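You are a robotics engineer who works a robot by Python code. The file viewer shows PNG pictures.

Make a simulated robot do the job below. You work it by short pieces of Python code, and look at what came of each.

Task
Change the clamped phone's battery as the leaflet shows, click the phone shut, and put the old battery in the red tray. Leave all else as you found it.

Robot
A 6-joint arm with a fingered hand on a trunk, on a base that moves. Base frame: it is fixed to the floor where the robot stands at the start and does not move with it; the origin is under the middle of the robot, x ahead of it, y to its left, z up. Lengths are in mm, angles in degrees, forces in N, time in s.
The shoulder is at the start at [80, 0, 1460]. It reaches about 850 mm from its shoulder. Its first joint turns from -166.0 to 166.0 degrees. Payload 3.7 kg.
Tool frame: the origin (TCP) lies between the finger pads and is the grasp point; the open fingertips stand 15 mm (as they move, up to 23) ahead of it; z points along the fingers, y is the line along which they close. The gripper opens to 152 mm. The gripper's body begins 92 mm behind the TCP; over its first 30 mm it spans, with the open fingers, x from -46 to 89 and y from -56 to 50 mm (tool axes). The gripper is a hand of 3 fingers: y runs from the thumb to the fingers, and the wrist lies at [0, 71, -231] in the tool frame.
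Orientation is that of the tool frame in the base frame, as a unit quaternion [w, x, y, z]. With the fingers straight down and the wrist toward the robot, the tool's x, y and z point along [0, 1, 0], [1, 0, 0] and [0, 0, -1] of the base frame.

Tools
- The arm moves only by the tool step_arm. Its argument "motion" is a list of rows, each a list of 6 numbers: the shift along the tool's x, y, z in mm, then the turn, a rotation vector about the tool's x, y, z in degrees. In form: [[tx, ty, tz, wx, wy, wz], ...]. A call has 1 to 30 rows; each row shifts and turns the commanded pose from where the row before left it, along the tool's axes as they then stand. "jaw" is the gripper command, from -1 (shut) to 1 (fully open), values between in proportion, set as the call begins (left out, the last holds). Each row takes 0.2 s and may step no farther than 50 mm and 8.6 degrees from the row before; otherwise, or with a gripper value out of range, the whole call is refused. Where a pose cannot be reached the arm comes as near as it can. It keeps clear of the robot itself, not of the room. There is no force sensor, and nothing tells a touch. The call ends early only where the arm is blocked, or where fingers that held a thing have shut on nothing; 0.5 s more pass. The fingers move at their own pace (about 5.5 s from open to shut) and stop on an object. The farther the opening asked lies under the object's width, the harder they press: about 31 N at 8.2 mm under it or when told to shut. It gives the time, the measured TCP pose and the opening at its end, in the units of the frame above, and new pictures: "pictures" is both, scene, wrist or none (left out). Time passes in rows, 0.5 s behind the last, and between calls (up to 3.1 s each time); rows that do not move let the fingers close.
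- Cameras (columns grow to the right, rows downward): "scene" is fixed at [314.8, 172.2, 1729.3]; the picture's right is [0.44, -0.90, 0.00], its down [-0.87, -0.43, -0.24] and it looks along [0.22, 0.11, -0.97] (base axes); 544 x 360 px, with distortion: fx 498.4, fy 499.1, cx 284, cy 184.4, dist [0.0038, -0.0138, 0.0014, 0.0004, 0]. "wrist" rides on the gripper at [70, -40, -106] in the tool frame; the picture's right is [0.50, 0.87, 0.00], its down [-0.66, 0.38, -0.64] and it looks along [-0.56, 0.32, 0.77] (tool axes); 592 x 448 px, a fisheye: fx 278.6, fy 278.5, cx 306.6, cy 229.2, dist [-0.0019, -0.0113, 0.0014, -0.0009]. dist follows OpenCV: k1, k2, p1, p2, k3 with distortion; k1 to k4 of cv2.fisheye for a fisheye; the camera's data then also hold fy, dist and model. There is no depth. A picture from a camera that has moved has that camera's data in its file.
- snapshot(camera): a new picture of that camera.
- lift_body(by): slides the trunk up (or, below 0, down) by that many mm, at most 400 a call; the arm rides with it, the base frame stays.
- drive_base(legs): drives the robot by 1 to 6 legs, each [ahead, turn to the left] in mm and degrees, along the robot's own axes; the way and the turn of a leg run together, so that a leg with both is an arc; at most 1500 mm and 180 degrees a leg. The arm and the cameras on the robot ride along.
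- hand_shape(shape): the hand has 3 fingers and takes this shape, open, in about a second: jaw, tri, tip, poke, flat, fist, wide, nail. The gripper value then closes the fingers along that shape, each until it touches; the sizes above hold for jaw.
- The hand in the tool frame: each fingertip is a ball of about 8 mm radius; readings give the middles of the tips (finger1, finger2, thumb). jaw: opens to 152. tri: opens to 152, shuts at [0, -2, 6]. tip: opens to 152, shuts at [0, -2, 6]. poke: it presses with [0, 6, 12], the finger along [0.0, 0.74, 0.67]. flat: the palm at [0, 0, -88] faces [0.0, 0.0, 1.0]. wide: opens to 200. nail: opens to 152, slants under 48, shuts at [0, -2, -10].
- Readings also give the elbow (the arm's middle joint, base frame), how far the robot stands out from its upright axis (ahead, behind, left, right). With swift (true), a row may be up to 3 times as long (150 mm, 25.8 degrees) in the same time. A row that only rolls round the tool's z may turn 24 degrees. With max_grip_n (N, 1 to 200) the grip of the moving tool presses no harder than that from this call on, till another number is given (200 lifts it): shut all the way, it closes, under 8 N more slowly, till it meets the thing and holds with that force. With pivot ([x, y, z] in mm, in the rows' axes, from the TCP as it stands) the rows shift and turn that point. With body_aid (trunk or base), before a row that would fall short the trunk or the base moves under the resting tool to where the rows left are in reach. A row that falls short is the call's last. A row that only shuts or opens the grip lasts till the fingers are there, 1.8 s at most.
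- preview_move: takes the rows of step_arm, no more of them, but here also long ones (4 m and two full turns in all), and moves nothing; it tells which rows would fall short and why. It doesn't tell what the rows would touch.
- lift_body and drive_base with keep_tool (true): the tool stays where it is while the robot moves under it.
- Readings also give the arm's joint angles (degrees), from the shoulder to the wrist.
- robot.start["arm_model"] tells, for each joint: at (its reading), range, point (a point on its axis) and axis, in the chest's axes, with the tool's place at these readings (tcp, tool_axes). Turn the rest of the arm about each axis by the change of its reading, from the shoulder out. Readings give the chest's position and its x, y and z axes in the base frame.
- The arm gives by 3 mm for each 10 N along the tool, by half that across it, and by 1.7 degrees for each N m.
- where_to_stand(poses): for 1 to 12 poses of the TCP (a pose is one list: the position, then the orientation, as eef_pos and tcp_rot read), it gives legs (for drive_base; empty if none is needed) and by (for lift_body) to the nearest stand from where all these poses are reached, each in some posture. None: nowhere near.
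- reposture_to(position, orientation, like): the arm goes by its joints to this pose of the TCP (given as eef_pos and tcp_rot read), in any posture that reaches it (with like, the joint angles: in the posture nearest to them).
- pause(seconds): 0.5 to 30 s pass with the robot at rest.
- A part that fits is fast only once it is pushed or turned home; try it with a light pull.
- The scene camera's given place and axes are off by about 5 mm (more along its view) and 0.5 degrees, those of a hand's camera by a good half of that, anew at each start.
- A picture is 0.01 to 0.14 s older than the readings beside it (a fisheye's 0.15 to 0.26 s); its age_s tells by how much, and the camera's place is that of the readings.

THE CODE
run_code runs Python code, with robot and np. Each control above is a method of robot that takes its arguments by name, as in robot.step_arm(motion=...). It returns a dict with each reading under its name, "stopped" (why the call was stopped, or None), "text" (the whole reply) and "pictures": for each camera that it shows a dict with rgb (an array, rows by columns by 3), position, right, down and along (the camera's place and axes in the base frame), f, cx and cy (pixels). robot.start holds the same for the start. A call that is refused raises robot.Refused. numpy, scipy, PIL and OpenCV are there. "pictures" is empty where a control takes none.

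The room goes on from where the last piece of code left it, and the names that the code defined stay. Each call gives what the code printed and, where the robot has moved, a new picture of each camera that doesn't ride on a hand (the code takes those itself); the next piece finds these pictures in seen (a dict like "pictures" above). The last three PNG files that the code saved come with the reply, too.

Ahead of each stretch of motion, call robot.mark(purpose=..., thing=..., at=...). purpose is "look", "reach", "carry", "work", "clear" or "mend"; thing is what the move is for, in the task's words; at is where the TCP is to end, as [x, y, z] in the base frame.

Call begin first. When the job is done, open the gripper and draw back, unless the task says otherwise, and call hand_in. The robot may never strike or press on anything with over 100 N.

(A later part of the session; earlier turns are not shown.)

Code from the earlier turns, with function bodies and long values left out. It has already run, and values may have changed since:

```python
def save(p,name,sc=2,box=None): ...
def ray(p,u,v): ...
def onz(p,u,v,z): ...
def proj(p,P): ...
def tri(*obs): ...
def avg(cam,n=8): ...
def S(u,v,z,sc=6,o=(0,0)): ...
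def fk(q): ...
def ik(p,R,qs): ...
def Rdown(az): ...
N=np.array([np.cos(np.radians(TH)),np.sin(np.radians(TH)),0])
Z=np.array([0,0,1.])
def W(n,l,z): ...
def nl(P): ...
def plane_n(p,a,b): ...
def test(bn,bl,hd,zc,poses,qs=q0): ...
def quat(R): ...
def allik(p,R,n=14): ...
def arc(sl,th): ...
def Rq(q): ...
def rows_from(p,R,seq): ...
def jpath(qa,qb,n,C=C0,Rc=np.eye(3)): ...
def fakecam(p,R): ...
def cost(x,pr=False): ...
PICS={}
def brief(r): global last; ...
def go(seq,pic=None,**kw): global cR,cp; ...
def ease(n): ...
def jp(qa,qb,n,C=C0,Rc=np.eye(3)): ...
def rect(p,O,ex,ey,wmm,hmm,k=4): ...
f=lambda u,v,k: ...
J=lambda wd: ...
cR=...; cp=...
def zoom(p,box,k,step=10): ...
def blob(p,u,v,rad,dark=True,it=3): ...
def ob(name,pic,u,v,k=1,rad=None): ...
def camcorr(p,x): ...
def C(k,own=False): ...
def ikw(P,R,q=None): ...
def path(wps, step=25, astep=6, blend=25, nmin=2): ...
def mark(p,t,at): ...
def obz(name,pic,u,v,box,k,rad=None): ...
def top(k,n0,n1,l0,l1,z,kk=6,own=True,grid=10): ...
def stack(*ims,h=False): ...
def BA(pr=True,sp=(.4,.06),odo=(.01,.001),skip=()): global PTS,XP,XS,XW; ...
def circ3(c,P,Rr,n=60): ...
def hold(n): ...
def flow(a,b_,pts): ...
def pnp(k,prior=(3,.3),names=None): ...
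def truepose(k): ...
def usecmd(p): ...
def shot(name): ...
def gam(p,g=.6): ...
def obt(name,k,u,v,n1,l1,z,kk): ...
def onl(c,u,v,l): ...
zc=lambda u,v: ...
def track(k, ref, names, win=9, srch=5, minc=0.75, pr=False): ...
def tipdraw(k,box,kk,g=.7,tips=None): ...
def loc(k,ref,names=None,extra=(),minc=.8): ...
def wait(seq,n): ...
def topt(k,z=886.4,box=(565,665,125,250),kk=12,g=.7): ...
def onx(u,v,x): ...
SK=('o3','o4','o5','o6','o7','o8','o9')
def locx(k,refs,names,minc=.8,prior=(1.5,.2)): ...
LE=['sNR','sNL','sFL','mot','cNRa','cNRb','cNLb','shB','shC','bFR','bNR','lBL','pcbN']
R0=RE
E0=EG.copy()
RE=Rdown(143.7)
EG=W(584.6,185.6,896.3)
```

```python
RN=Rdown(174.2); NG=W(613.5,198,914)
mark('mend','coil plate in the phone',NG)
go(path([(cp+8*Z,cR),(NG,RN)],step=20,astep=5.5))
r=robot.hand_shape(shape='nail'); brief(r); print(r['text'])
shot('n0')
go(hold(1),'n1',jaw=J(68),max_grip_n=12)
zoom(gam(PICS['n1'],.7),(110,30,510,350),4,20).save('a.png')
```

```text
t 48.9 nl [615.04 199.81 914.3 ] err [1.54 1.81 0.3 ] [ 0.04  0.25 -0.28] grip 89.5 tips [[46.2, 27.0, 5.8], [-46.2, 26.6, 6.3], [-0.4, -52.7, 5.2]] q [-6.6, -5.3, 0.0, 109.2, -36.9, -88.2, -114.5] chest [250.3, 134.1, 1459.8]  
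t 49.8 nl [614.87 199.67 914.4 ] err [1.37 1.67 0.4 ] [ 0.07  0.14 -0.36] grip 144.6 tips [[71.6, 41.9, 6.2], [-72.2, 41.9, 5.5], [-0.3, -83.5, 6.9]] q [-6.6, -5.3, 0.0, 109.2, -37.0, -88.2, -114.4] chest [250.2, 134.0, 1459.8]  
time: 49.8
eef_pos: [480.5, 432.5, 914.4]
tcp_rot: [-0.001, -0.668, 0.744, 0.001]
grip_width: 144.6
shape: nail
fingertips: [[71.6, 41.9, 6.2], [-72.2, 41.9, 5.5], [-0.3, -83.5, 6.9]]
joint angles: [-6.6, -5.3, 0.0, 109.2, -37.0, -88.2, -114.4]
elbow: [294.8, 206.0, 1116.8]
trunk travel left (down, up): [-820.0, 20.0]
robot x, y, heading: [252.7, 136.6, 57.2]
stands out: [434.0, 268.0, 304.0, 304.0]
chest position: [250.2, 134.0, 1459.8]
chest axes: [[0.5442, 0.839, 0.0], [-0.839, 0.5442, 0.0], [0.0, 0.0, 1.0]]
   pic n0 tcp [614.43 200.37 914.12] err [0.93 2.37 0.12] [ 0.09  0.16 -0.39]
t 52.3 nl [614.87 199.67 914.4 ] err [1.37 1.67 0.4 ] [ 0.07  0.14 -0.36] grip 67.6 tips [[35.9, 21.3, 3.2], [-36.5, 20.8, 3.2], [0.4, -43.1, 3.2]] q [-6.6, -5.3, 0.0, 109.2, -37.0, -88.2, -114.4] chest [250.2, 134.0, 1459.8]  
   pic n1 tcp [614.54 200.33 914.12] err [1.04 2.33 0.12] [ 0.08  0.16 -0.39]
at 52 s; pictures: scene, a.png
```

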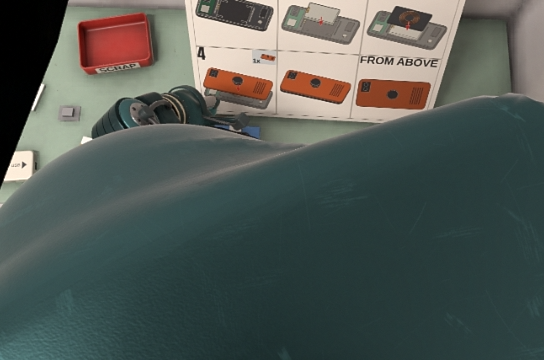

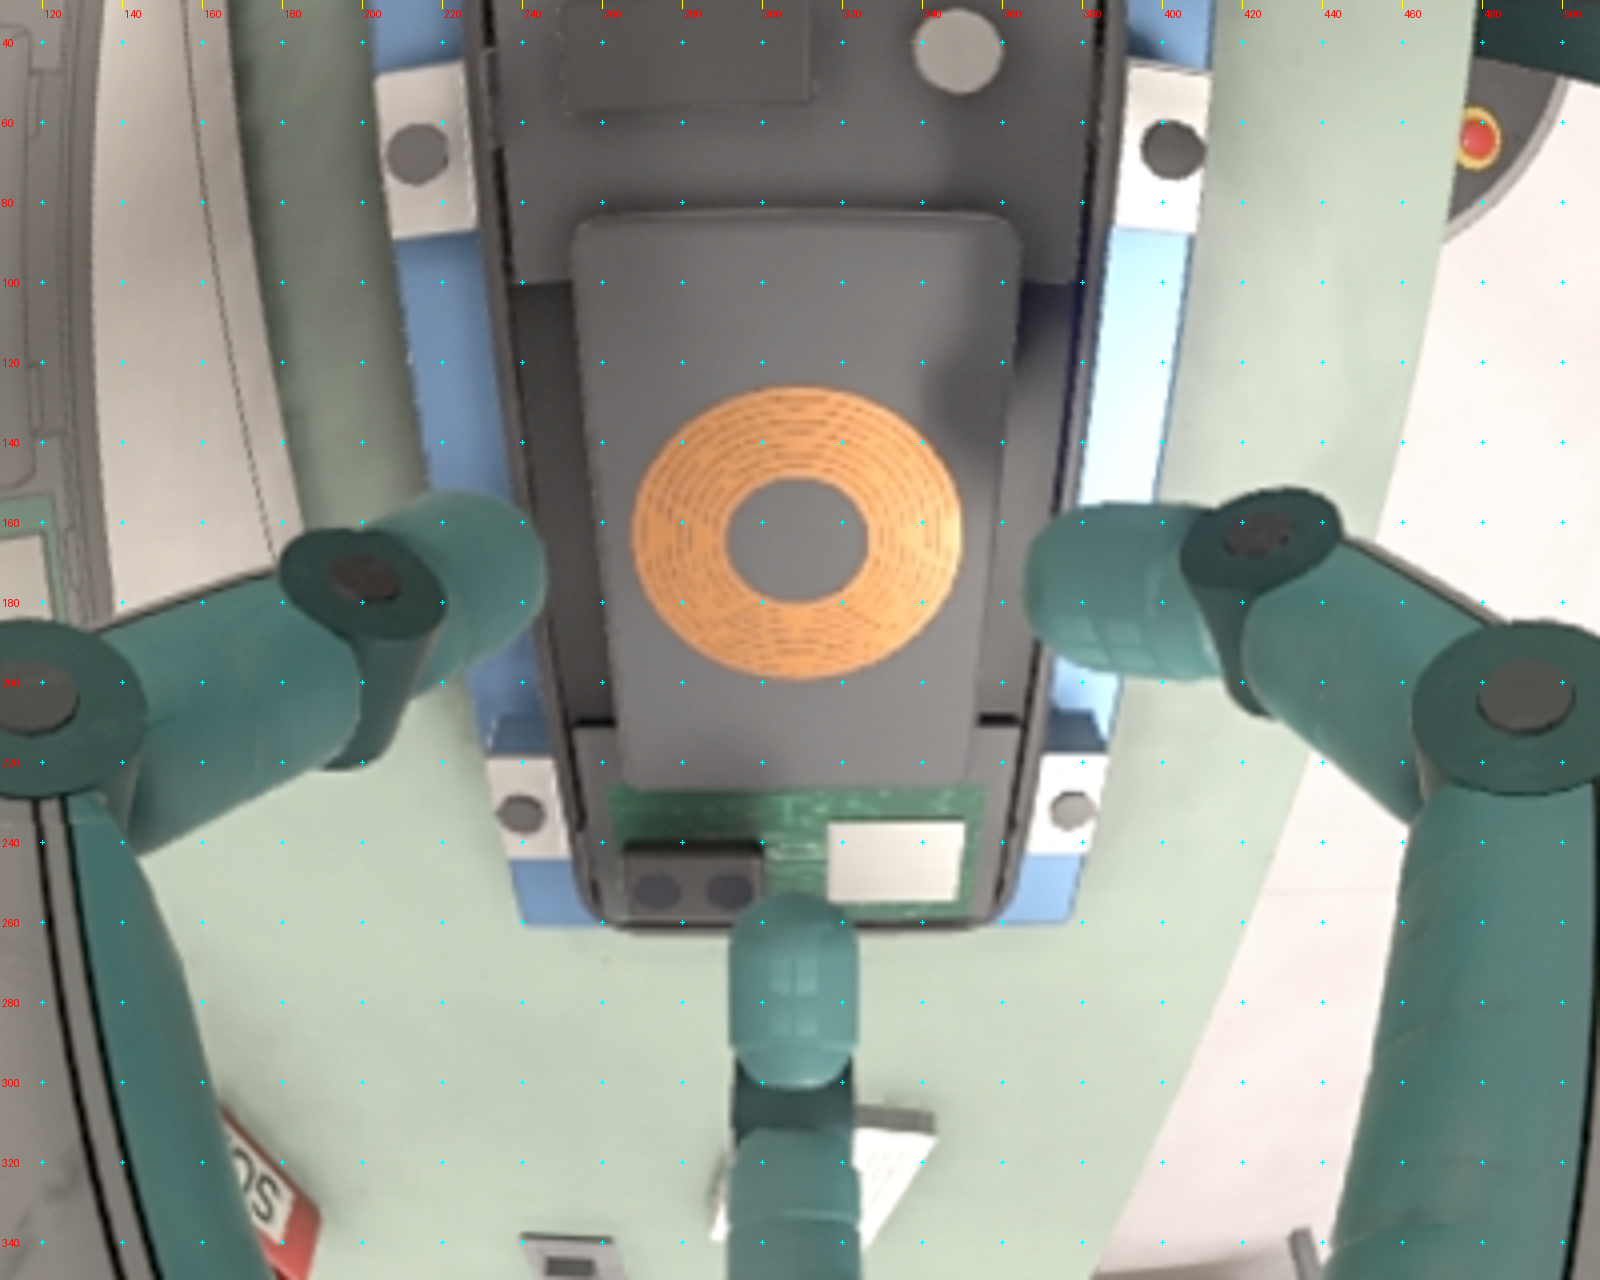

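```python
for n_,uv in dict(sFR=(417,153),sNR=(1172,149),sFL=(520,814),sNL=(1072,811),mot=(958,51),coil=(797,540),cFRa=(373,75),cFRb=(394,241),cNRb=(1201,234),cNLb=(1093,853),cFLa=(486,757),shA=(829,822),shB=(966,822),shC=(956,902),cm1=(657,891),cm2=(730,891),pcbF=(607,789),pcbN=(986,787),deckFL=(577,727),deckNL=(1018,725),recFR=(512,283),bNR=(938,1134)).items(): obz(n_,'n1',*uv,(110,30),4)
SK=SK+('e2','e3','e4','e5','e6','c2','c3')
BA(['shA','cm1','pcbF','deckFL','coil','mot','sNR','g1N','knob','bFR','m1'],sp=(1.1,.15),odo=(2,.2),skip=SK)
for k in ('p2','p3','o1','o2','e1','n1'): t,R=truepose(k); print(k,nl(t),nl(t-PICS[k]['cp']))
print('DIP',onx(200.6,174.6,10))
NG=W(613.2,197.2,900)
mark('reach','coil plate in the phone',NG-9*Z)
go(path([(NG,RN)],step=5),'n2',jaw=J(61))
LN=['sFR','sNR','sFL','sNL','mot','cFRa','cFRb','cNRb','cNLb','cFLa','shB','shC','cm1','pcbF','pcbN','bNR']
locx('n2',['n1'],[LN]); tipdraw('n2',(110,30,510,350),4).save('a.png'); _=topt('n2')
```

```text
cost 114.1 XW [-0.65  0.94  2.83  0.2  -0.02  0.14] sd [0.4  1.59 1.78 0.11 0.12 0.12] XS [ 2.13  1.6   1.53 -0.44 -0.49 -0.39] odo [-0.09  0.83 -0.29]
sNR [568.86 133.53 881.55] {'p1': 0.2, 'sc': 0.5, 'leaf': 0.2, 'p2': 0.5, 'p3': 0.2, 'c1': 0.2, 'o1': 0.4, 'e1': 0.3, 'n1': 0.2}
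knob [613.53 185.49 906.33] {'p1': 0.8, 'sc': 0.4, 'p2': 0.2, 'p3': 0.4}
m1 [ 641.92 -160.77  860.69] {'w0': 0.1, 'leaf': 0.3, 'sc': 0.3, 'c1': 0.2}
g1N [590.8  121.54 890.93] {'p2': 0.2, 'p1': 0.3, 'p3': 0.1}
bFR [622.7  346.06 866.89] {'p2': 0.3, 'sc': 0.3, 'p1': 0.5, 'p3': 0.2, 'o1': 0.6, 'o2': 0.3, 'e1': 1.0}
coil [613.99 186.11 888.14] {'o1': 0.2, 'c1': 0.2, 'o2': 0.1, 'e1': 0.1, 'n1': 0.2}
mot [595.96 123.54 884.99] {'o1': 0.5, 'c1': 0.2, 'o2': 0.4, 'e1': 0.1, 'n1': 0.2}
cm1 [636.91 249.5  888.04] {'o1': 0.1, 'o2': 0.1, 'n1': 0.1}
shA [608.7  238.03 883.99] {'o1': 0.7, 'o2': 0.1, 'e1': 0.8, 'n1': 0.1}
deckFL [647.84 220.89 882.08] {'o1': 0.6, 'o2': 0.3, 'n1': 1.0}
pcbF [643.89 231.88 882.64] {'o1': 0.1, 'o2': 0.2, 'n1': 0.3}
p2 [612.76 185.76 938.1 ] [-1.24 -0.24  0.1 ]
p3 [613.5  186.79 905.2 ] [-0.72 -0.24  0.4 ]
o1 [613.73 184.37 937.38] [-0.27 -1.63 -0.62]
o2 [603.91 187.52 898.73] [0.61 0.22 2.23]
e1 [586.47 187.17 901.15] [ 0.87  0.27 -0.85]
n1 [614.53 199.15 913.12] [ 1.03  1.15 -0.88]
DIP [ 10.   -49.94 -20.33]
t 53.4 nl [614.37 198.8  900.2 ] err [1.17 1.6  0.2 ] [ 0.07  0.14 -0.36] grip 62.4 tips [[26.8, 15.2, -1.0], [-26.4, 15.3, -0.4], [0.1, -31.6, -1.5]] q [-6.4, -5.6, 0.0, 106.4, -37.0, -85.7, -112.7] chest [250.2, 134.0, 1459.9]  
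   pic n2 tcp [614.42 198.64 900.64] err [1.22 1.44 0.64] [ 0.03  0.08 -0.31]
n2 res {'sFR': 0.0, 'sNR': 0.2, 'sFL': 0.2, 'sNL': 0.1, 'cNRb': 0.5, 'cFRa': 0.4, 'cFRb': 0.3, 'cNLb': 0.5, 'cFLa': 0.7, 'bNR': 0.3, 'mot': 0.2, 'shB': 0.1, 'shC': 0.1, 'pcbF': 0.6, 'pcbN': 0.1}
  vision tcp [614.73 198.47 899.26] - cmd [ 1.53  1.27 -0.74] [ 0.15  0.1  -0.29] - reading [ 0.31 -0.17 -1.38]
tip [588.15 182.9  900.26]
tip [614.74 228.98 899.73]
tip [642.03 182.53 900.67]
at 53 s; pictures: scene, a.png
```

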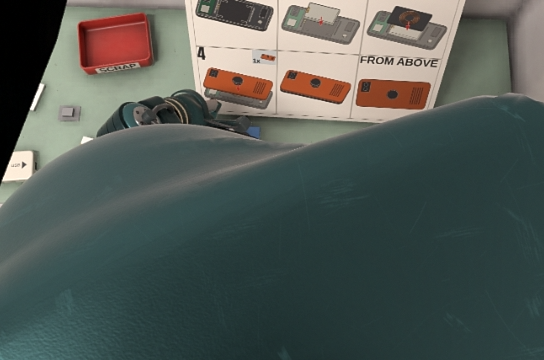

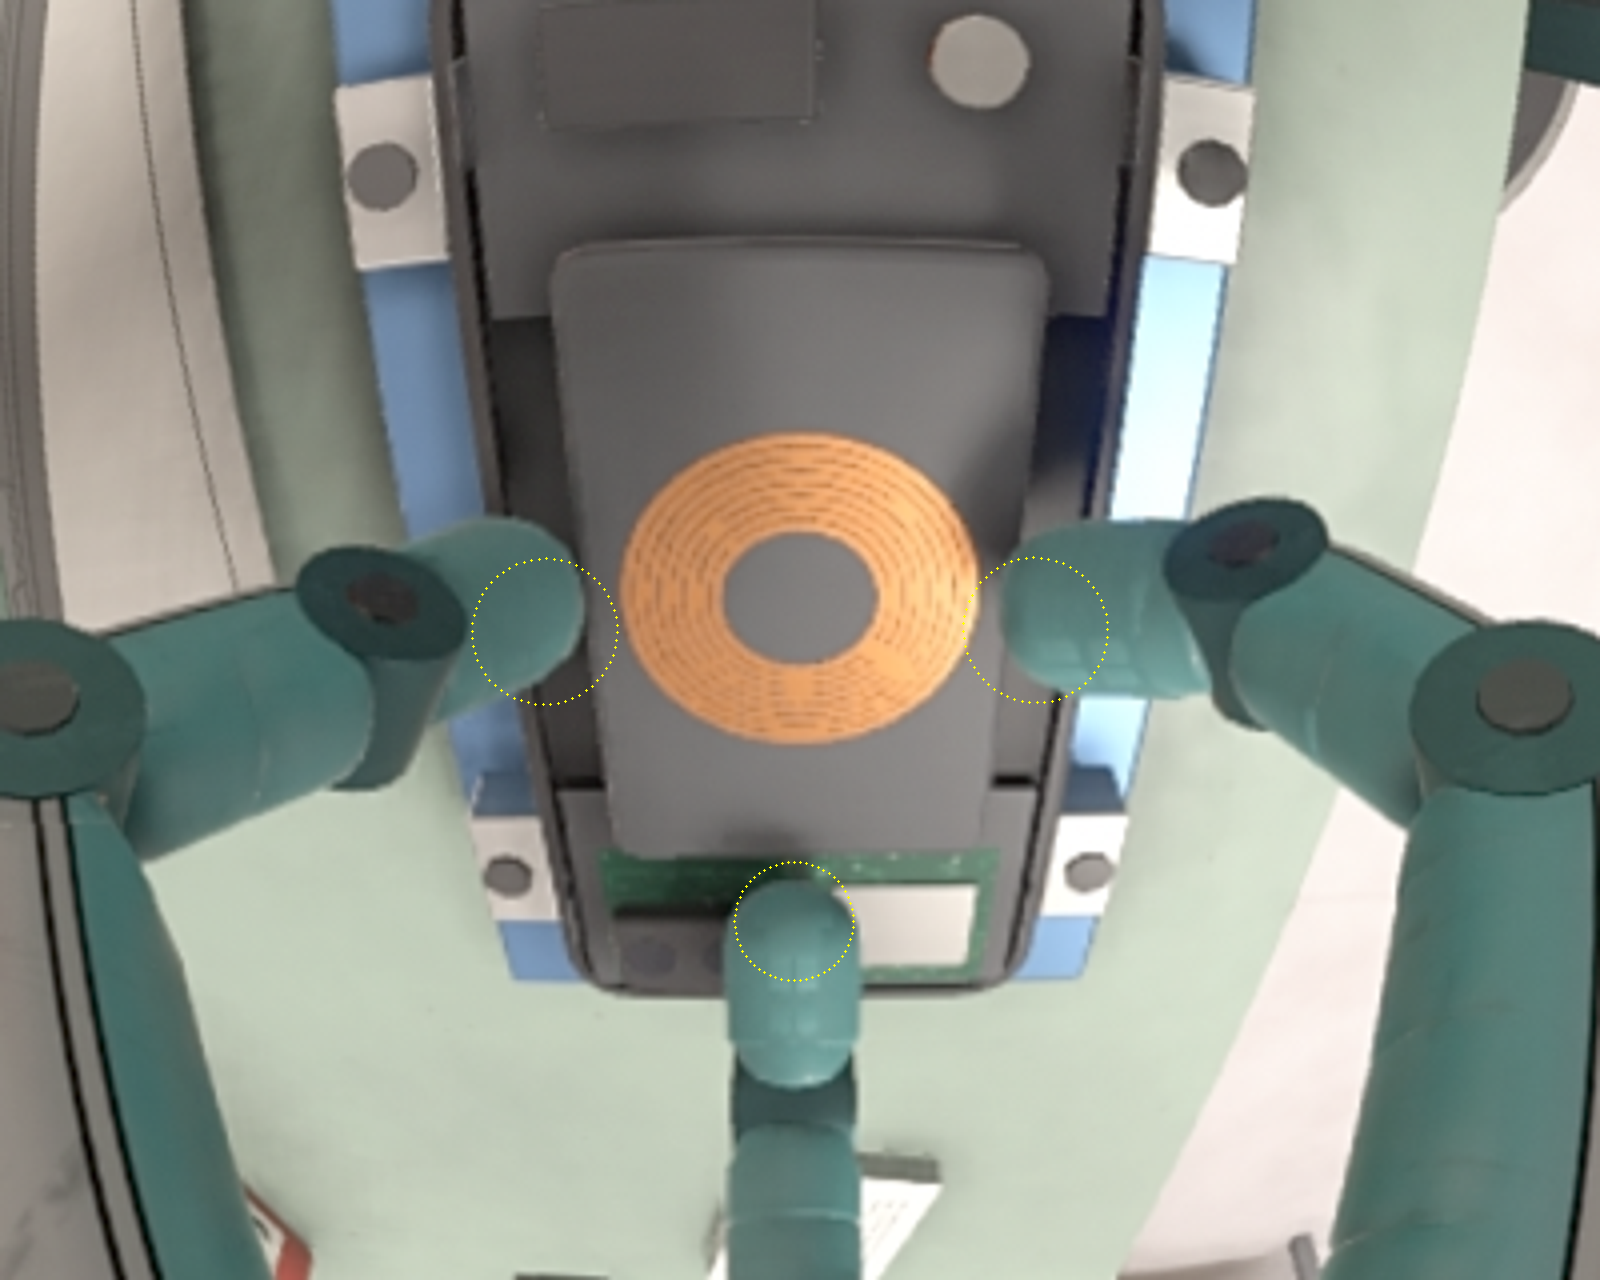

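```python
print('DIP',onx(205.3,179.4,10))
RN=Rdown(174.4); NG=W(612.5,197.2,890.5)
go(path([(NG+4*Z,RN),(NG,RN)],step=3),'n3')
locx('n3',['n1'],[LN]); tipdraw('n3',(150,80,470,310),5).save('a.png'); _=topt('n3')
```

```text
DIP [ 10.   -47.53 -21.88]
t 54.5 nl [613.96 198.11 891.1 ] err [1.46 0.91 0.6 ] [0.11 0.04 0.01] grip 60.1 tips [[33.9, 18.8, -0.5], [-34.3, 18.6, -1.3], [0.0, -38.9, -0.2]] q [-6.4, -6.0, 0.0, 104.8, -37.0, -83.7, -111.9] chest [250.0, 133.9, 1459.9]  
   pic n3 tcp [613.49 199.28 890.62] err [0.99 2.08 0.12] [0.09 0.07 0.02]
n3 res {'sFR': 0.0, 'sFL': 0.1, 'sNL': 0.1, 'cFRa': 0.3, 'cFRb': 0.1, 'cNLb': 0.7, 'cFLa': 0.8, 'bNR': 0.1, 'mot': 0.2, 'shB': 0.2, 'shC': 0.2, 'pcbN': 0.1}
  vision tcp [613.71 198.19 890.97] - cmd [1.21 0.99 0.47] [0.2  0.03 0.02] - reading [ 0.22 -1.1   0.34]
tip [580.63 177.98 891.41]
tip [614.46 237.19 892.4 ]
tip [647.54 178.99 891.08]
at 55 s; pictures: scene, a.png
```

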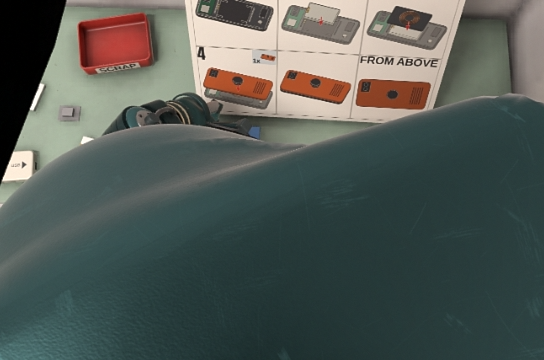

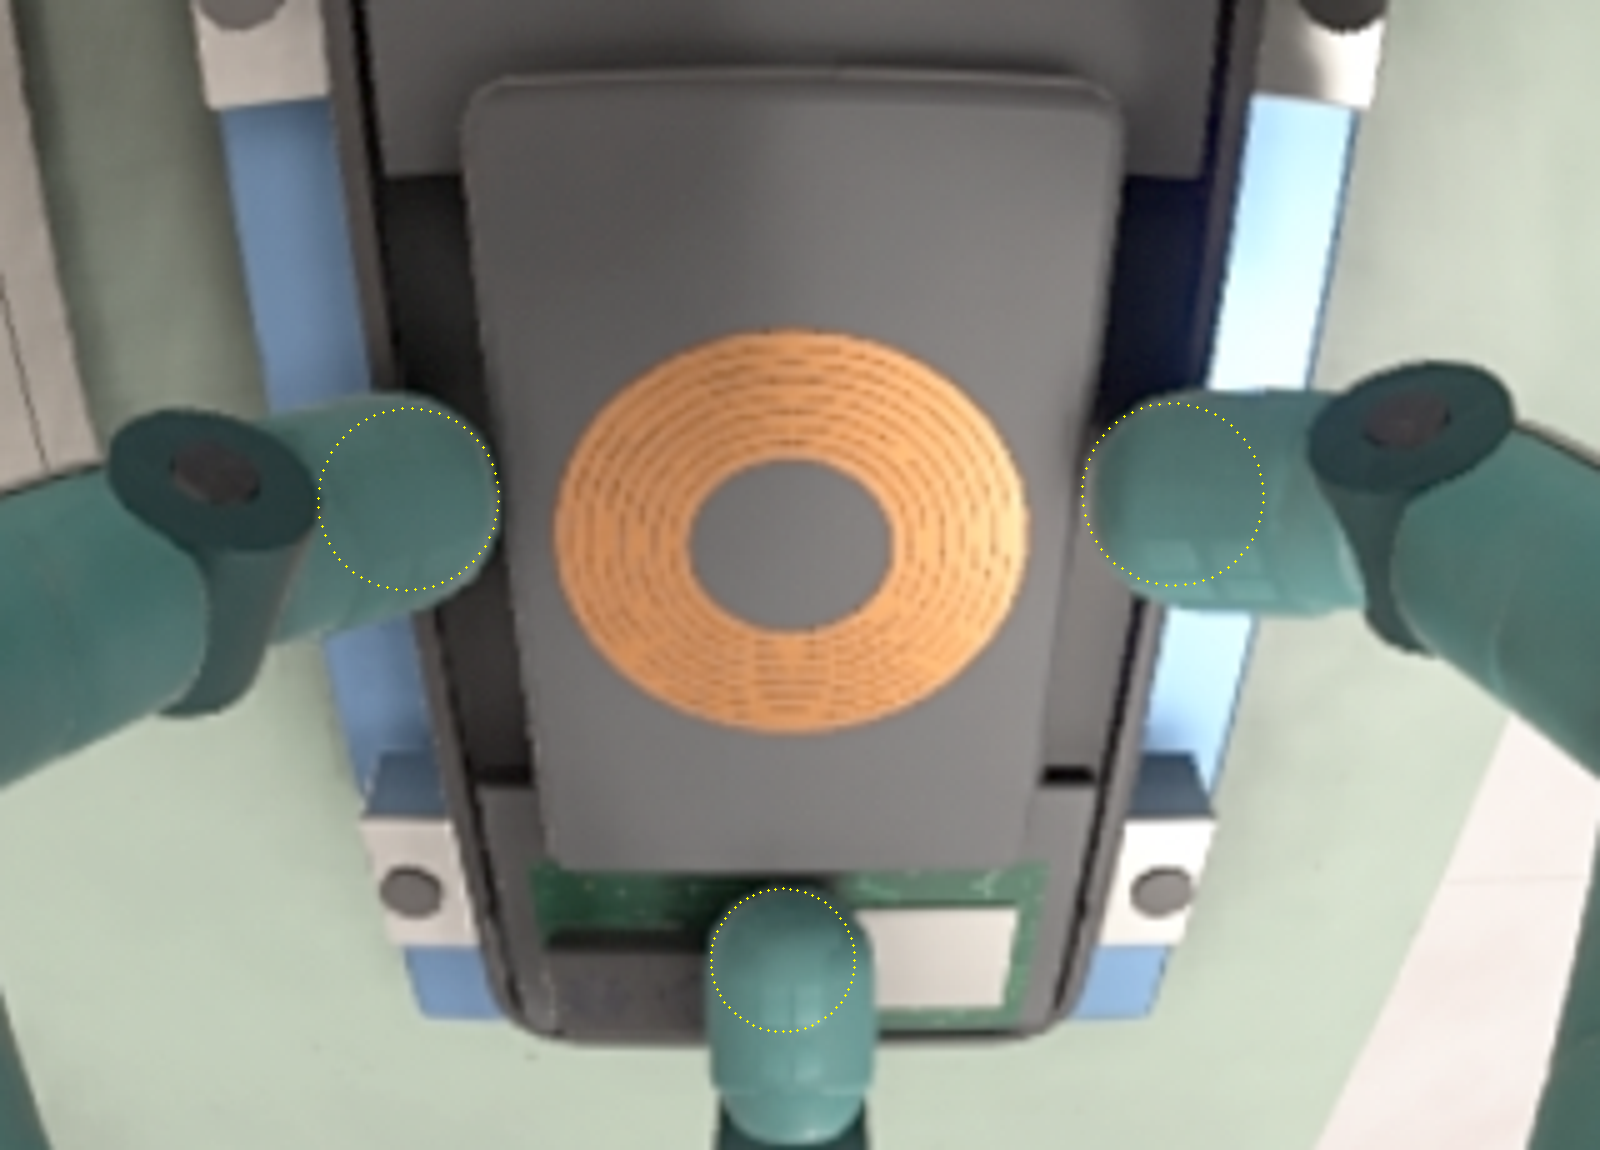

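```python
print('DIP',onx(192.5,173.7,10))
NG=W(612.6,196.6,888)
go(wait([(NG,RN)],4),'n4',jaw=-1,max_grip_n=7)
locx('n4',['n1'],[LN]); tipdraw('n4',(150,80,470,310),5).save('a.png'); _=topt('n4')
```

```text
DIP [ 10.   -52.65 -21.85]
t 55.6 nl [613.93 197.79 889.3 ] err [1.33 1.19 1.3 ] [ 0.04 -0.11 -0.08] grip 54.6 tips [[31.3, 18.1, -5.1], [-29.8, 17.2, -5.6], [0.0, -35.2, -3.4]] q [-6.5, -6.0, 0.0, 104.5, -37.2, -83.5, -111.5] chest [249.6, 133.9, 1459.9]  
   pic n4 tcp [614.43 199.12 890.45] err [1.83 2.52 2.45] [-0.04 -0.14  0.05]
n4 res {'sFR': 0.0, 'sFL': 0.2, 'sNL': 0.3, 'cFRa': 0.2, 'cFRb': 0.1, 'cFLa': 0.8, 'bNR': 0.1, 'mot': 0.0, 'shB': 0.1, 'shC': 0.3, 'pcbN': 0.2}
  vision tcp [613.52 197.5  888.64] - cmd [0.92 0.9  0.64] [ 0.18 -0.07 -0.05] - reading [-0.9  -1.63 -1.81]
tip [582.31 179.23 893.65]
tip [613.31 231.89 894.35]
tip [644.11 180.07 892.02]
at 56 s; pictures: scene, a.png
```

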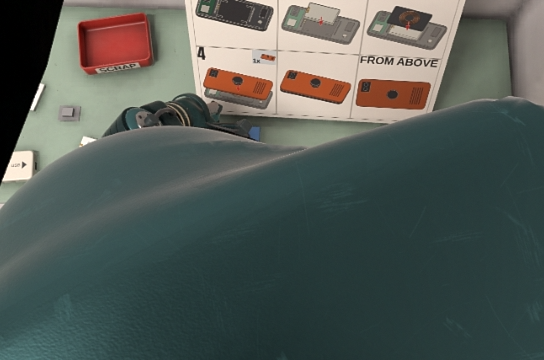

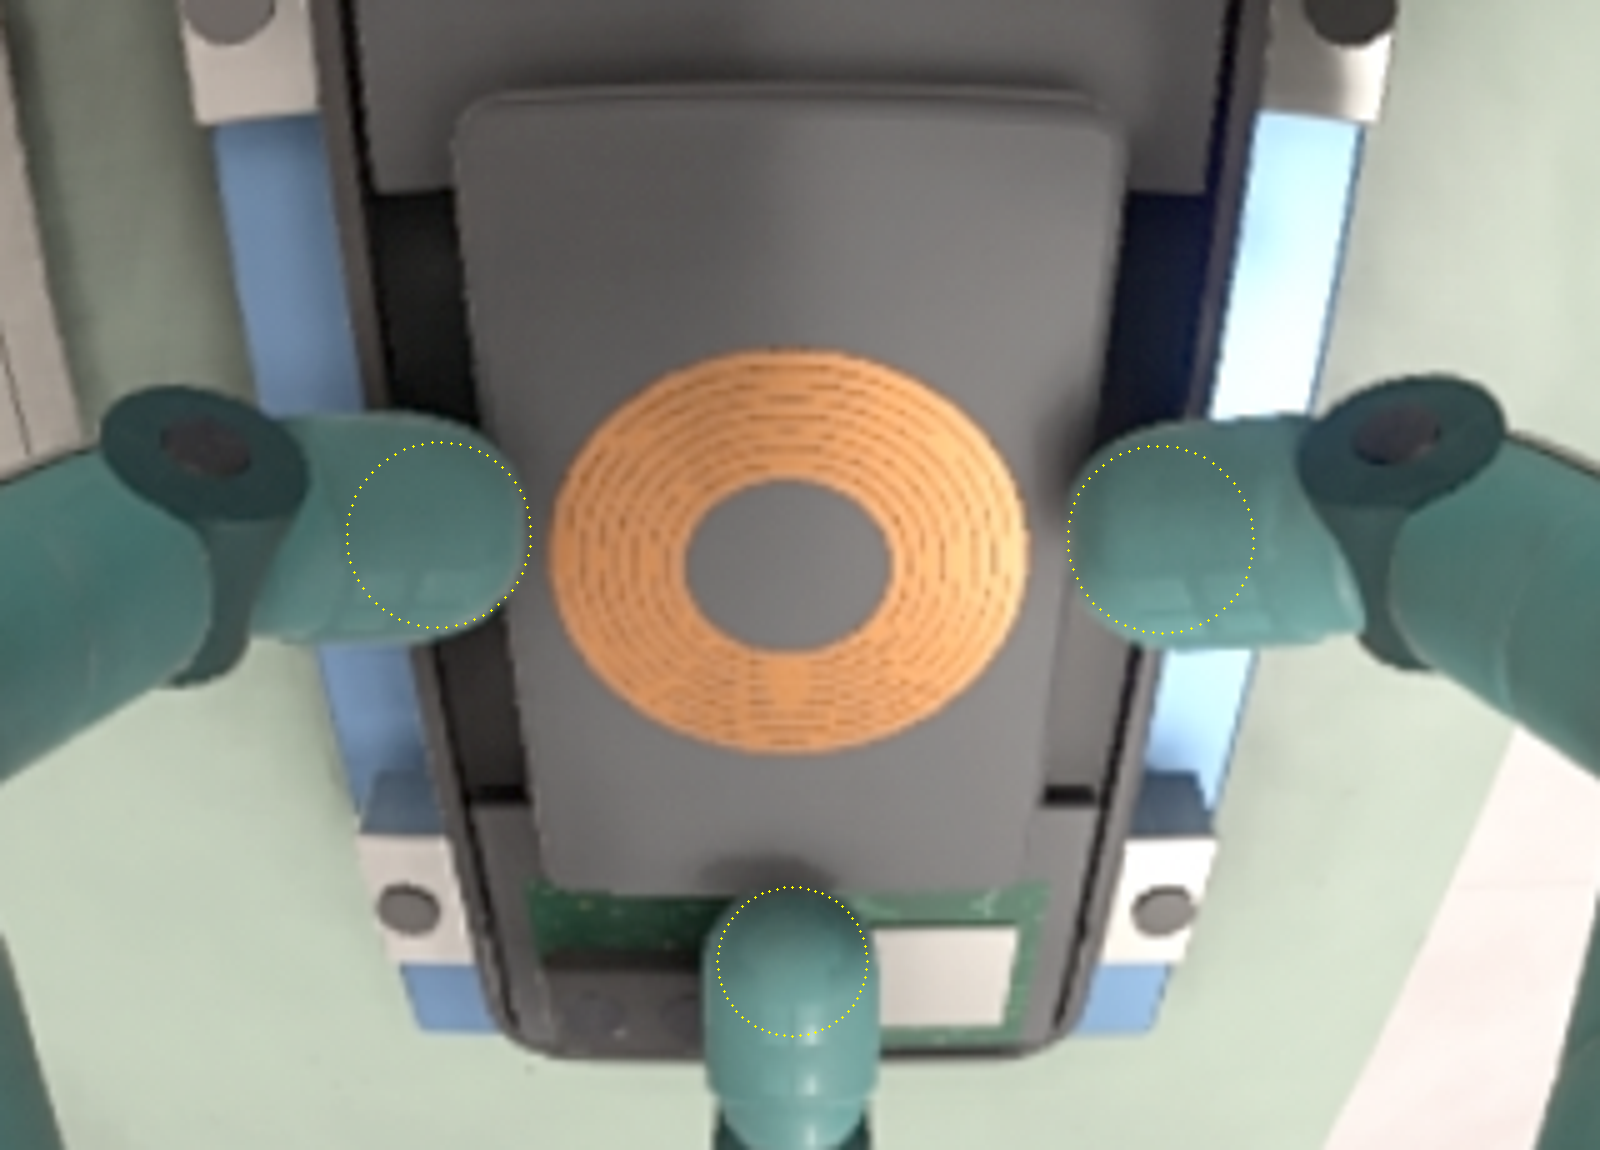

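```python
print('DIP',onx(190.7,168.8,10))
NG=W(612.6,196.6,884)
go(path([(NG,RN)],step=2),'n5')
locx('n5',['n3'],[LN]); tipdraw('n5',(150,80,470,310),5).save('a.png'); _=topt('n5')
```

```text
DIP [ 10.   -54.27 -19.5 ]
t 56.3 nl [612.64 197.6  888.9 ] err [0.04 1.   4.9 ] [ 0.07 -0.22 -0.08] grip 54.7 tips [[31.3, 18.1, -5.1], [-29.6, 17.6, -6.2], [0.0, -35.2, -3.4]] q [-6.7, -5.9, 0.0, 104.1, -37.4, -83.2, -111.2] chest [248.8, 133.0, 1459.7]  
   pic n5 tcp [614.48 199.12 888.55] err [1.88 2.52 4.55] [-0.03 -0.29  0.04]
n5 res {'sFR': 0.0, 'sNR': 0.2, 'sFL': 0.1, 'sNL': 0.0, 'cFRa': 0.1, 'cFRb': 0.2, 'cNLb': 0.1, 'cFLa': 0.2, 'bNR': 0.1, 'mot': 0.4, 'cm1': 0.0, 'shB': 0.3, 'shC': 0.2, 'pcbF': 0.3, 'pcbN': 0.1}
  vision tcp [613.61 197.7  888.26] - cmd [1.01 1.1  4.26] [ 0.09 -0.18  0.01] - reading [-0.88 -1.42 -0.3 ]
tip [582.4  179.41 893.23]
tip [612.9  232.12 894.51]
tip [644.2  180.31 891.72]
at 56 s; pictures: scene, a.png
```

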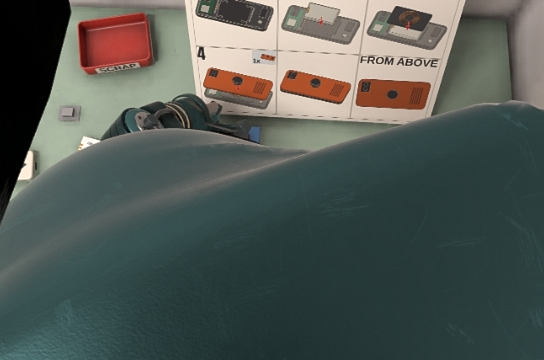

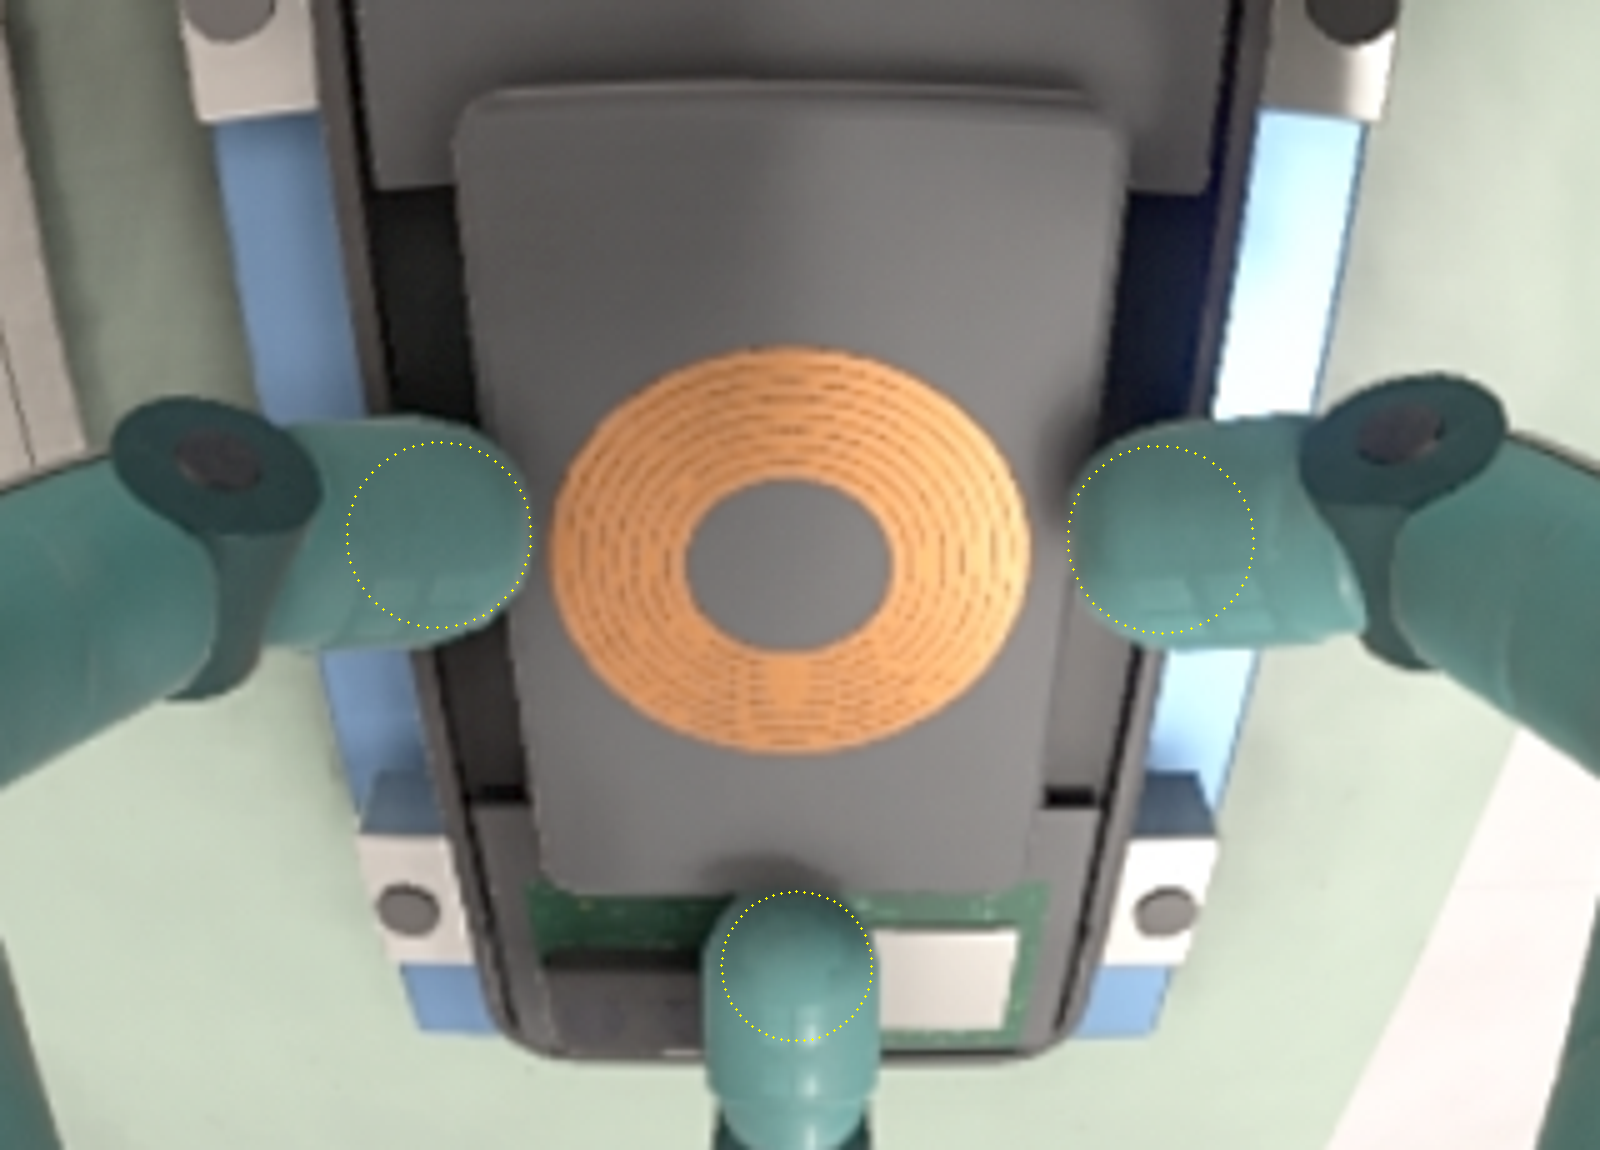

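```python
mark('work','coil plate in the phone',W(612.6,196.6,896))
go([(W(612.6,196.6,z),RN) for z in (887,889,890.5,892,893.5,895,896)],'n6')
locx('n6',['n3'],[LN]); tipdraw('n6',(150,80,470,310),5).save('a.png'); _=topt('n6')
```

```text
t 58.1 nl [611.79 197.43 896.6 ] err [-0.81  0.83  0.6 ] [-0.07  0.22  0.01] grip 55.4 tips [[31.3, 18.1, -5.1], [-29.4, 17.4, -5.4], [0.0, -35.2, -3.4]] q [-6.5, -6.1, 0.0, 106.2, -36.9, -84.9, -112.6] chest [249.3, 133.4, 1460.5]  
   pic n6 tcp [613.97 198.16 896.54] err [1.37 1.56 0.54] [0.1  0.12 0.03]
n6 res {'sFR': 0.0, 'sNR': 0.1, 'sFL': 0.2, 'sNL': 0.2, 'cNRb': 0.2, 'cFRa': 0.0, 'cFRb': 0.3, 'cNLb': 0.5, 'cFLa': 0.4, 'bNR': 0.2, 'mot': 0.1, 'cm1': 0.6, 'shB': 0.4, 'shC': 0.1, 'pcbN': 0.3}
  vision tcp [613.14 196.78 894.97] - cmd [ 0.54  0.18 -1.03] [ 0.22 -0.06 -0.05] - reading [-0.83 -1.39 -1.57]
tip [581.93 178.51 899.97]
tip [612.56 230.92 900.5 ]
tip [643.73 179.35 898.33]
at 58 s; pictures: scene, a.png
```

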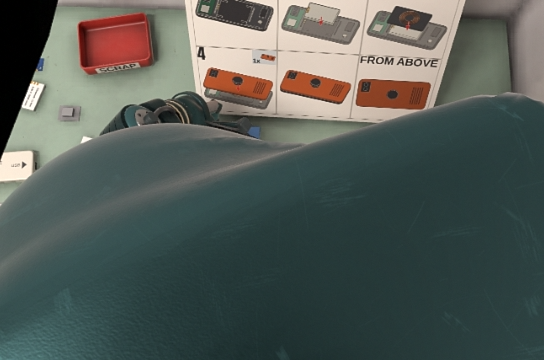

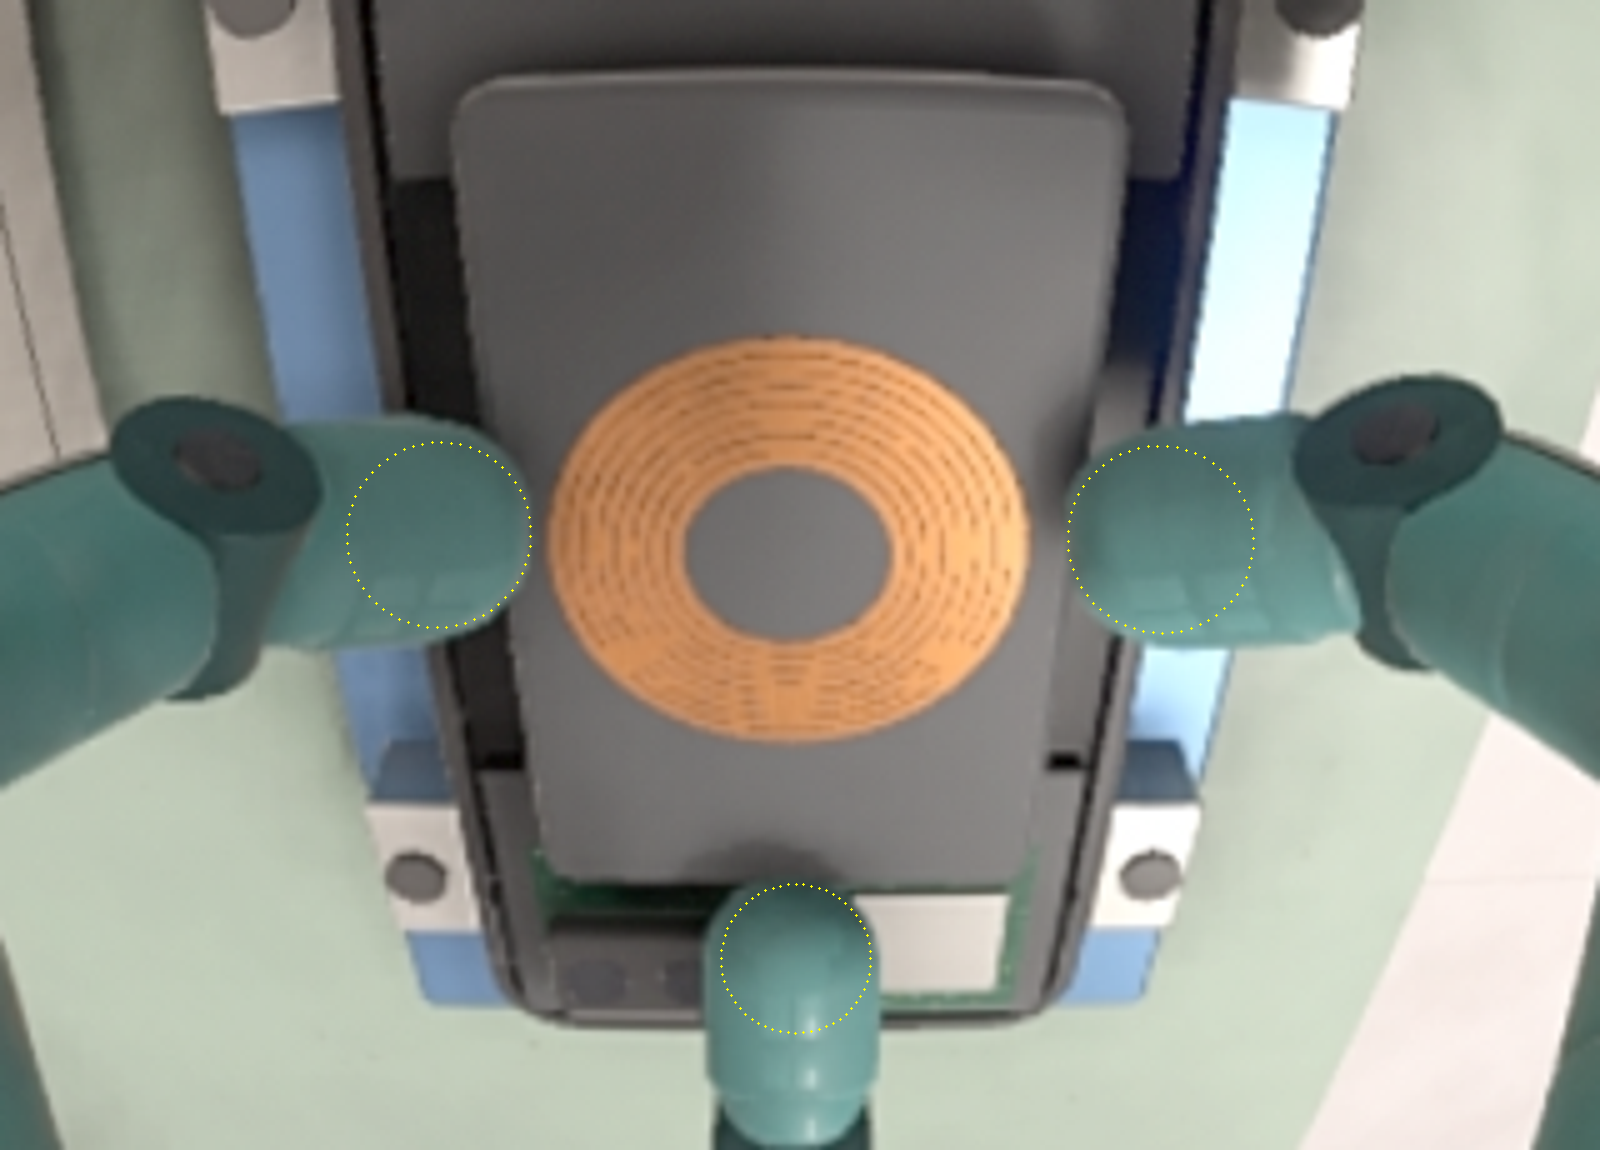

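```python
CO=W(608,30,872.5)
mark('carry','coil plate',CO-3*Z)
seq=path([(W(612.6,196.6,920),RN),(W(608,30,915),RN),(CO,RN)],step=17,blend=20)
pv=robot.preview_move(motion=rows_from(cp,cR,seq))['text']; print(pv)
if 'every row' in pv:
    go(seq,'k1'); zoom(gam(PICS['k1'],.7),(110,30,510,420),4,20).save('a.png')
    print(flow('n6','k1',[(286,190),(328,190),(260,187),(355,187),(307,147),(307,228)]))
```

```text
every row is in reach
fingertips at the last pose, as now bent (base frame): [[523.0, 247.0, 879.0], [530.0, 306.0, 878.0], [579.0, 272.0, 877.0]]
t 61.4 nl [609.05  30.96 873.2 ] err [1.05 0.96 0.7 ] [-0.07  0.22  0.01] grip 55.2 tips [[31.3, 18.1, -5.1], [-29.0, 16.8, -6.2], [0.0, -35.2, -3.4]] q [32.9, -16.8, 0.0, 110.2, -21.7, -59.5, -144.9] chest [249.4, 133.3, 1460.4]  
   pic k1 tcp [609.6   32.09 873.13] err [1.6  2.09 0.63] [ 0.09  0.23 -0.15]
[[ 0.24 -0.36]
 [-0.2   0.11]
 [-0.04 -1.32]
 [ 0.15 -0.31]
 [-3.51 -0.03]
 [-7.11  0.21]]
at 61 s; pictures: scene, a.png
```

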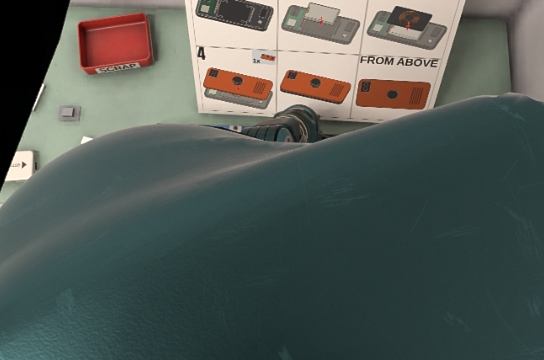

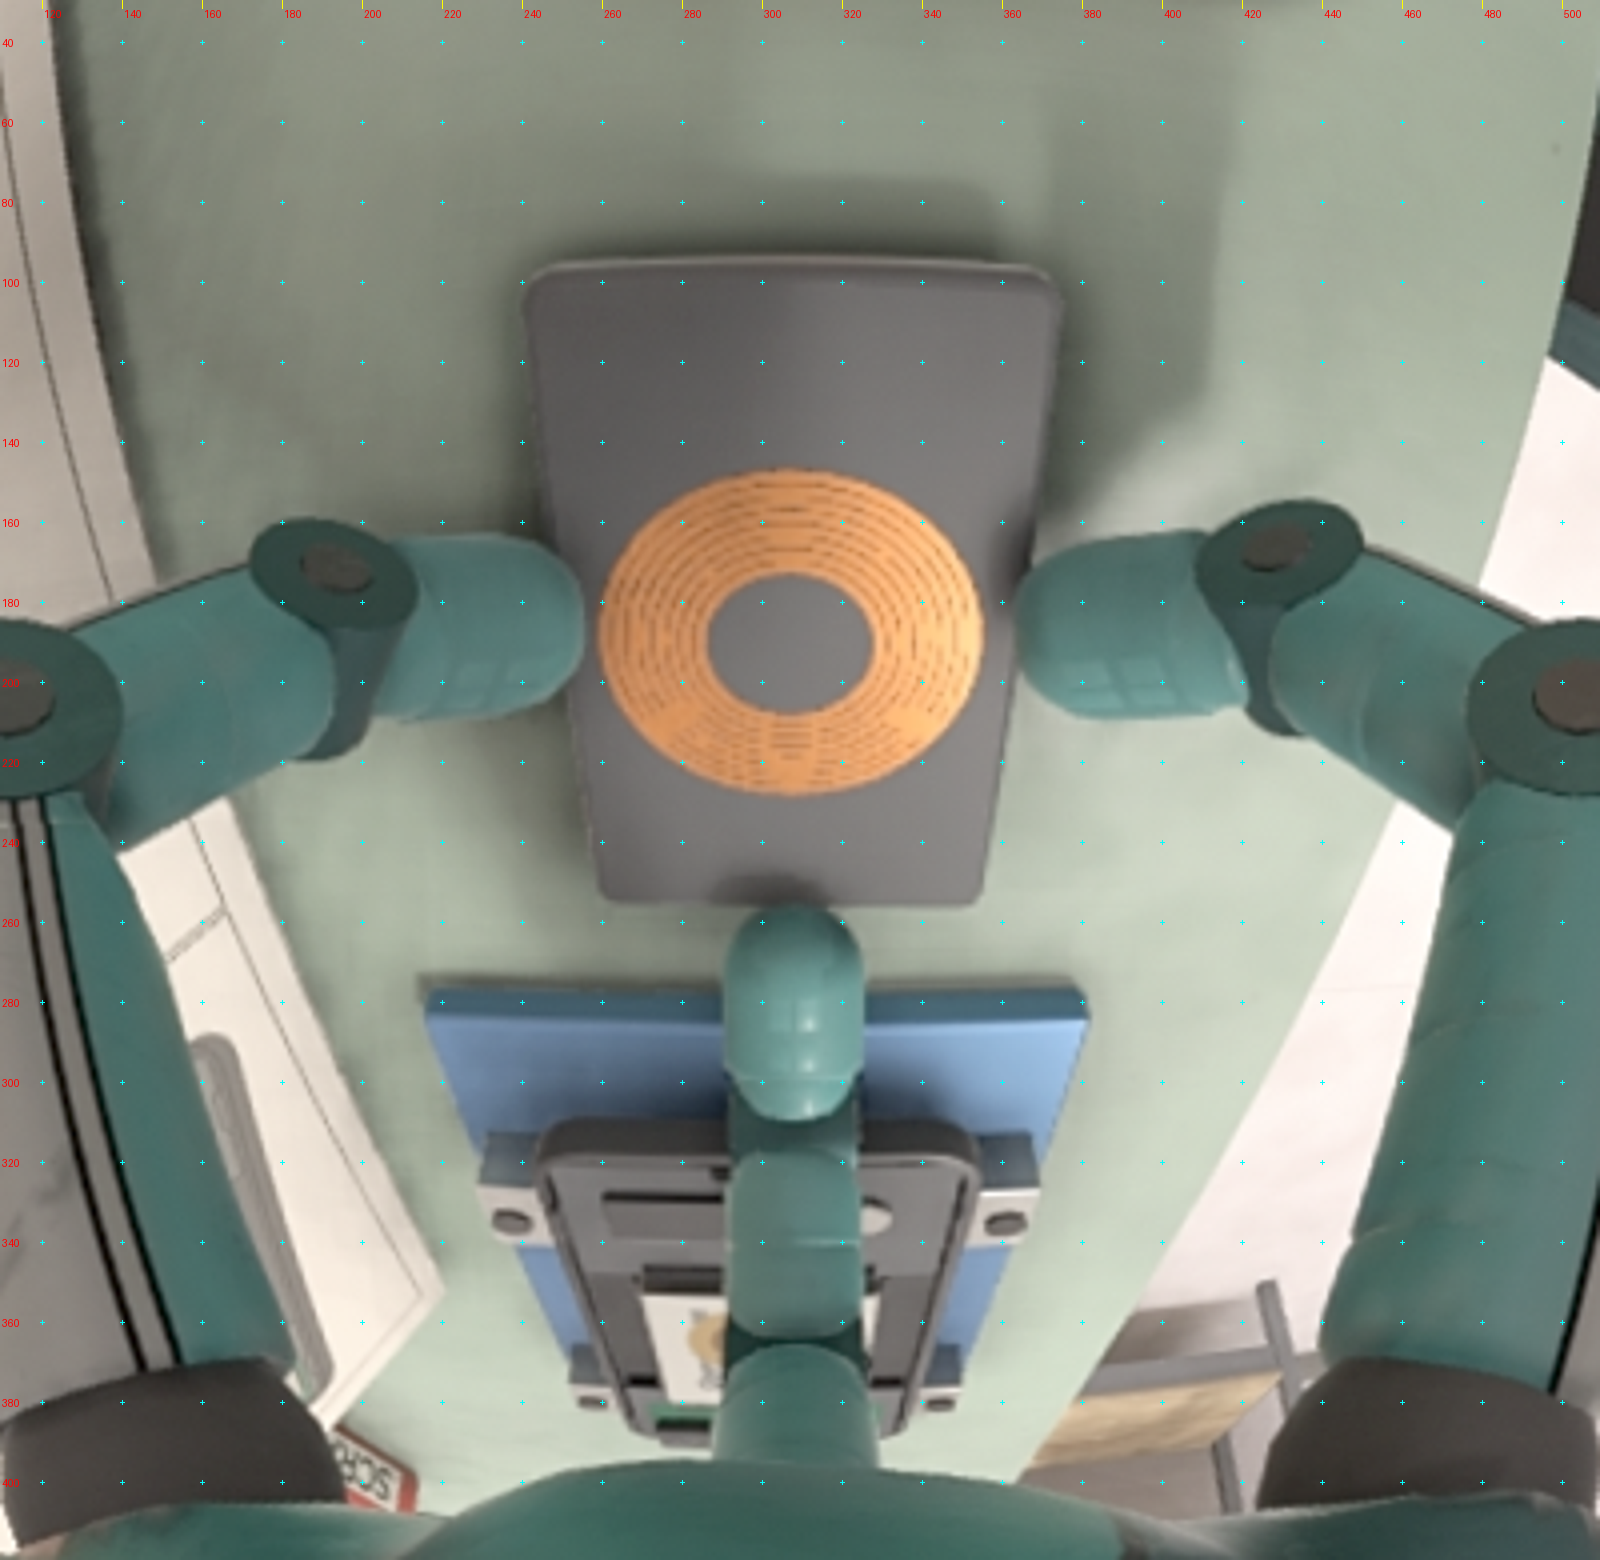

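```python
for n_,uv in dict(sFR=(512,1223),sNR=(1006,1224),sFL=(592,1402),sNL=(939,1405),lBL=(444,1289),cFRa=(477,1187),cNRa=(1040,1189),x0=(226,911)).items(): obz(n_,'k1',*uv,(110,30),4)
pnp('k1',(1.2,.15))
CO=W(608,30,866)
go(path([(CO,RN)],step=2.2),'k2')
locx('k2',['k1'],[['sFR','sNR','sFL','sNL','lBL','cFRa','cNRa','x0']]); zoom(gam(PICS['k2'],.7),(110,30,510,420),3,20).save('a.png')
```

```text
k1 res {'sFR': 0.5, 'sNR': 0.3, 'sFL': 0.4, 'sNL': 0.3, 'lBL': 0.9, 'x0': 0.6, 'cNRa': 0.7, 'cFRa': 1.2}
  vision tcp [608.59  29.73 873.09] - cmd [ 0.59 -0.27  0.59] [ 0.14 -0.04  0.11] - reading [-1.02 -2.36 -0.03]
t 62.5 nl [608.91  31.89 867.5 ] err [0.91 1.89 1.5 ] [0.   0.   0.01] grip 55.3 tips [[31.3, 18.4, -4.3], [-29.2, 17.7, -4.8], [0.0, -35.2, -3.4]] q [32.9, -16.7, 0.0, 109.0, -22.0, -58.2, -144.4] chest [249.1, 133.2, 1460.5]  
   pic k2 tcp [609.21  31.34 866.55] err [1.21 1.34 0.55] [ 0.03  0.08 -0.05]
k2 res {'sFR': 0.1, 'sNR': 0.1, 'sFL': 0.1, 'sNL': 0.2, 'lBL': 0.1, 'x0': 0.1, 'cNRa': 0.2, 'cFRa': 0.1}
  vision tcp [608.83  29.41 866.49] - cmd [ 0.83 -0.59  0.49] [ 0.08 -0.13  0.06] - reading [-0.38 -1.93 -0.06]
at 62 s; pictures: scene, a.png
```

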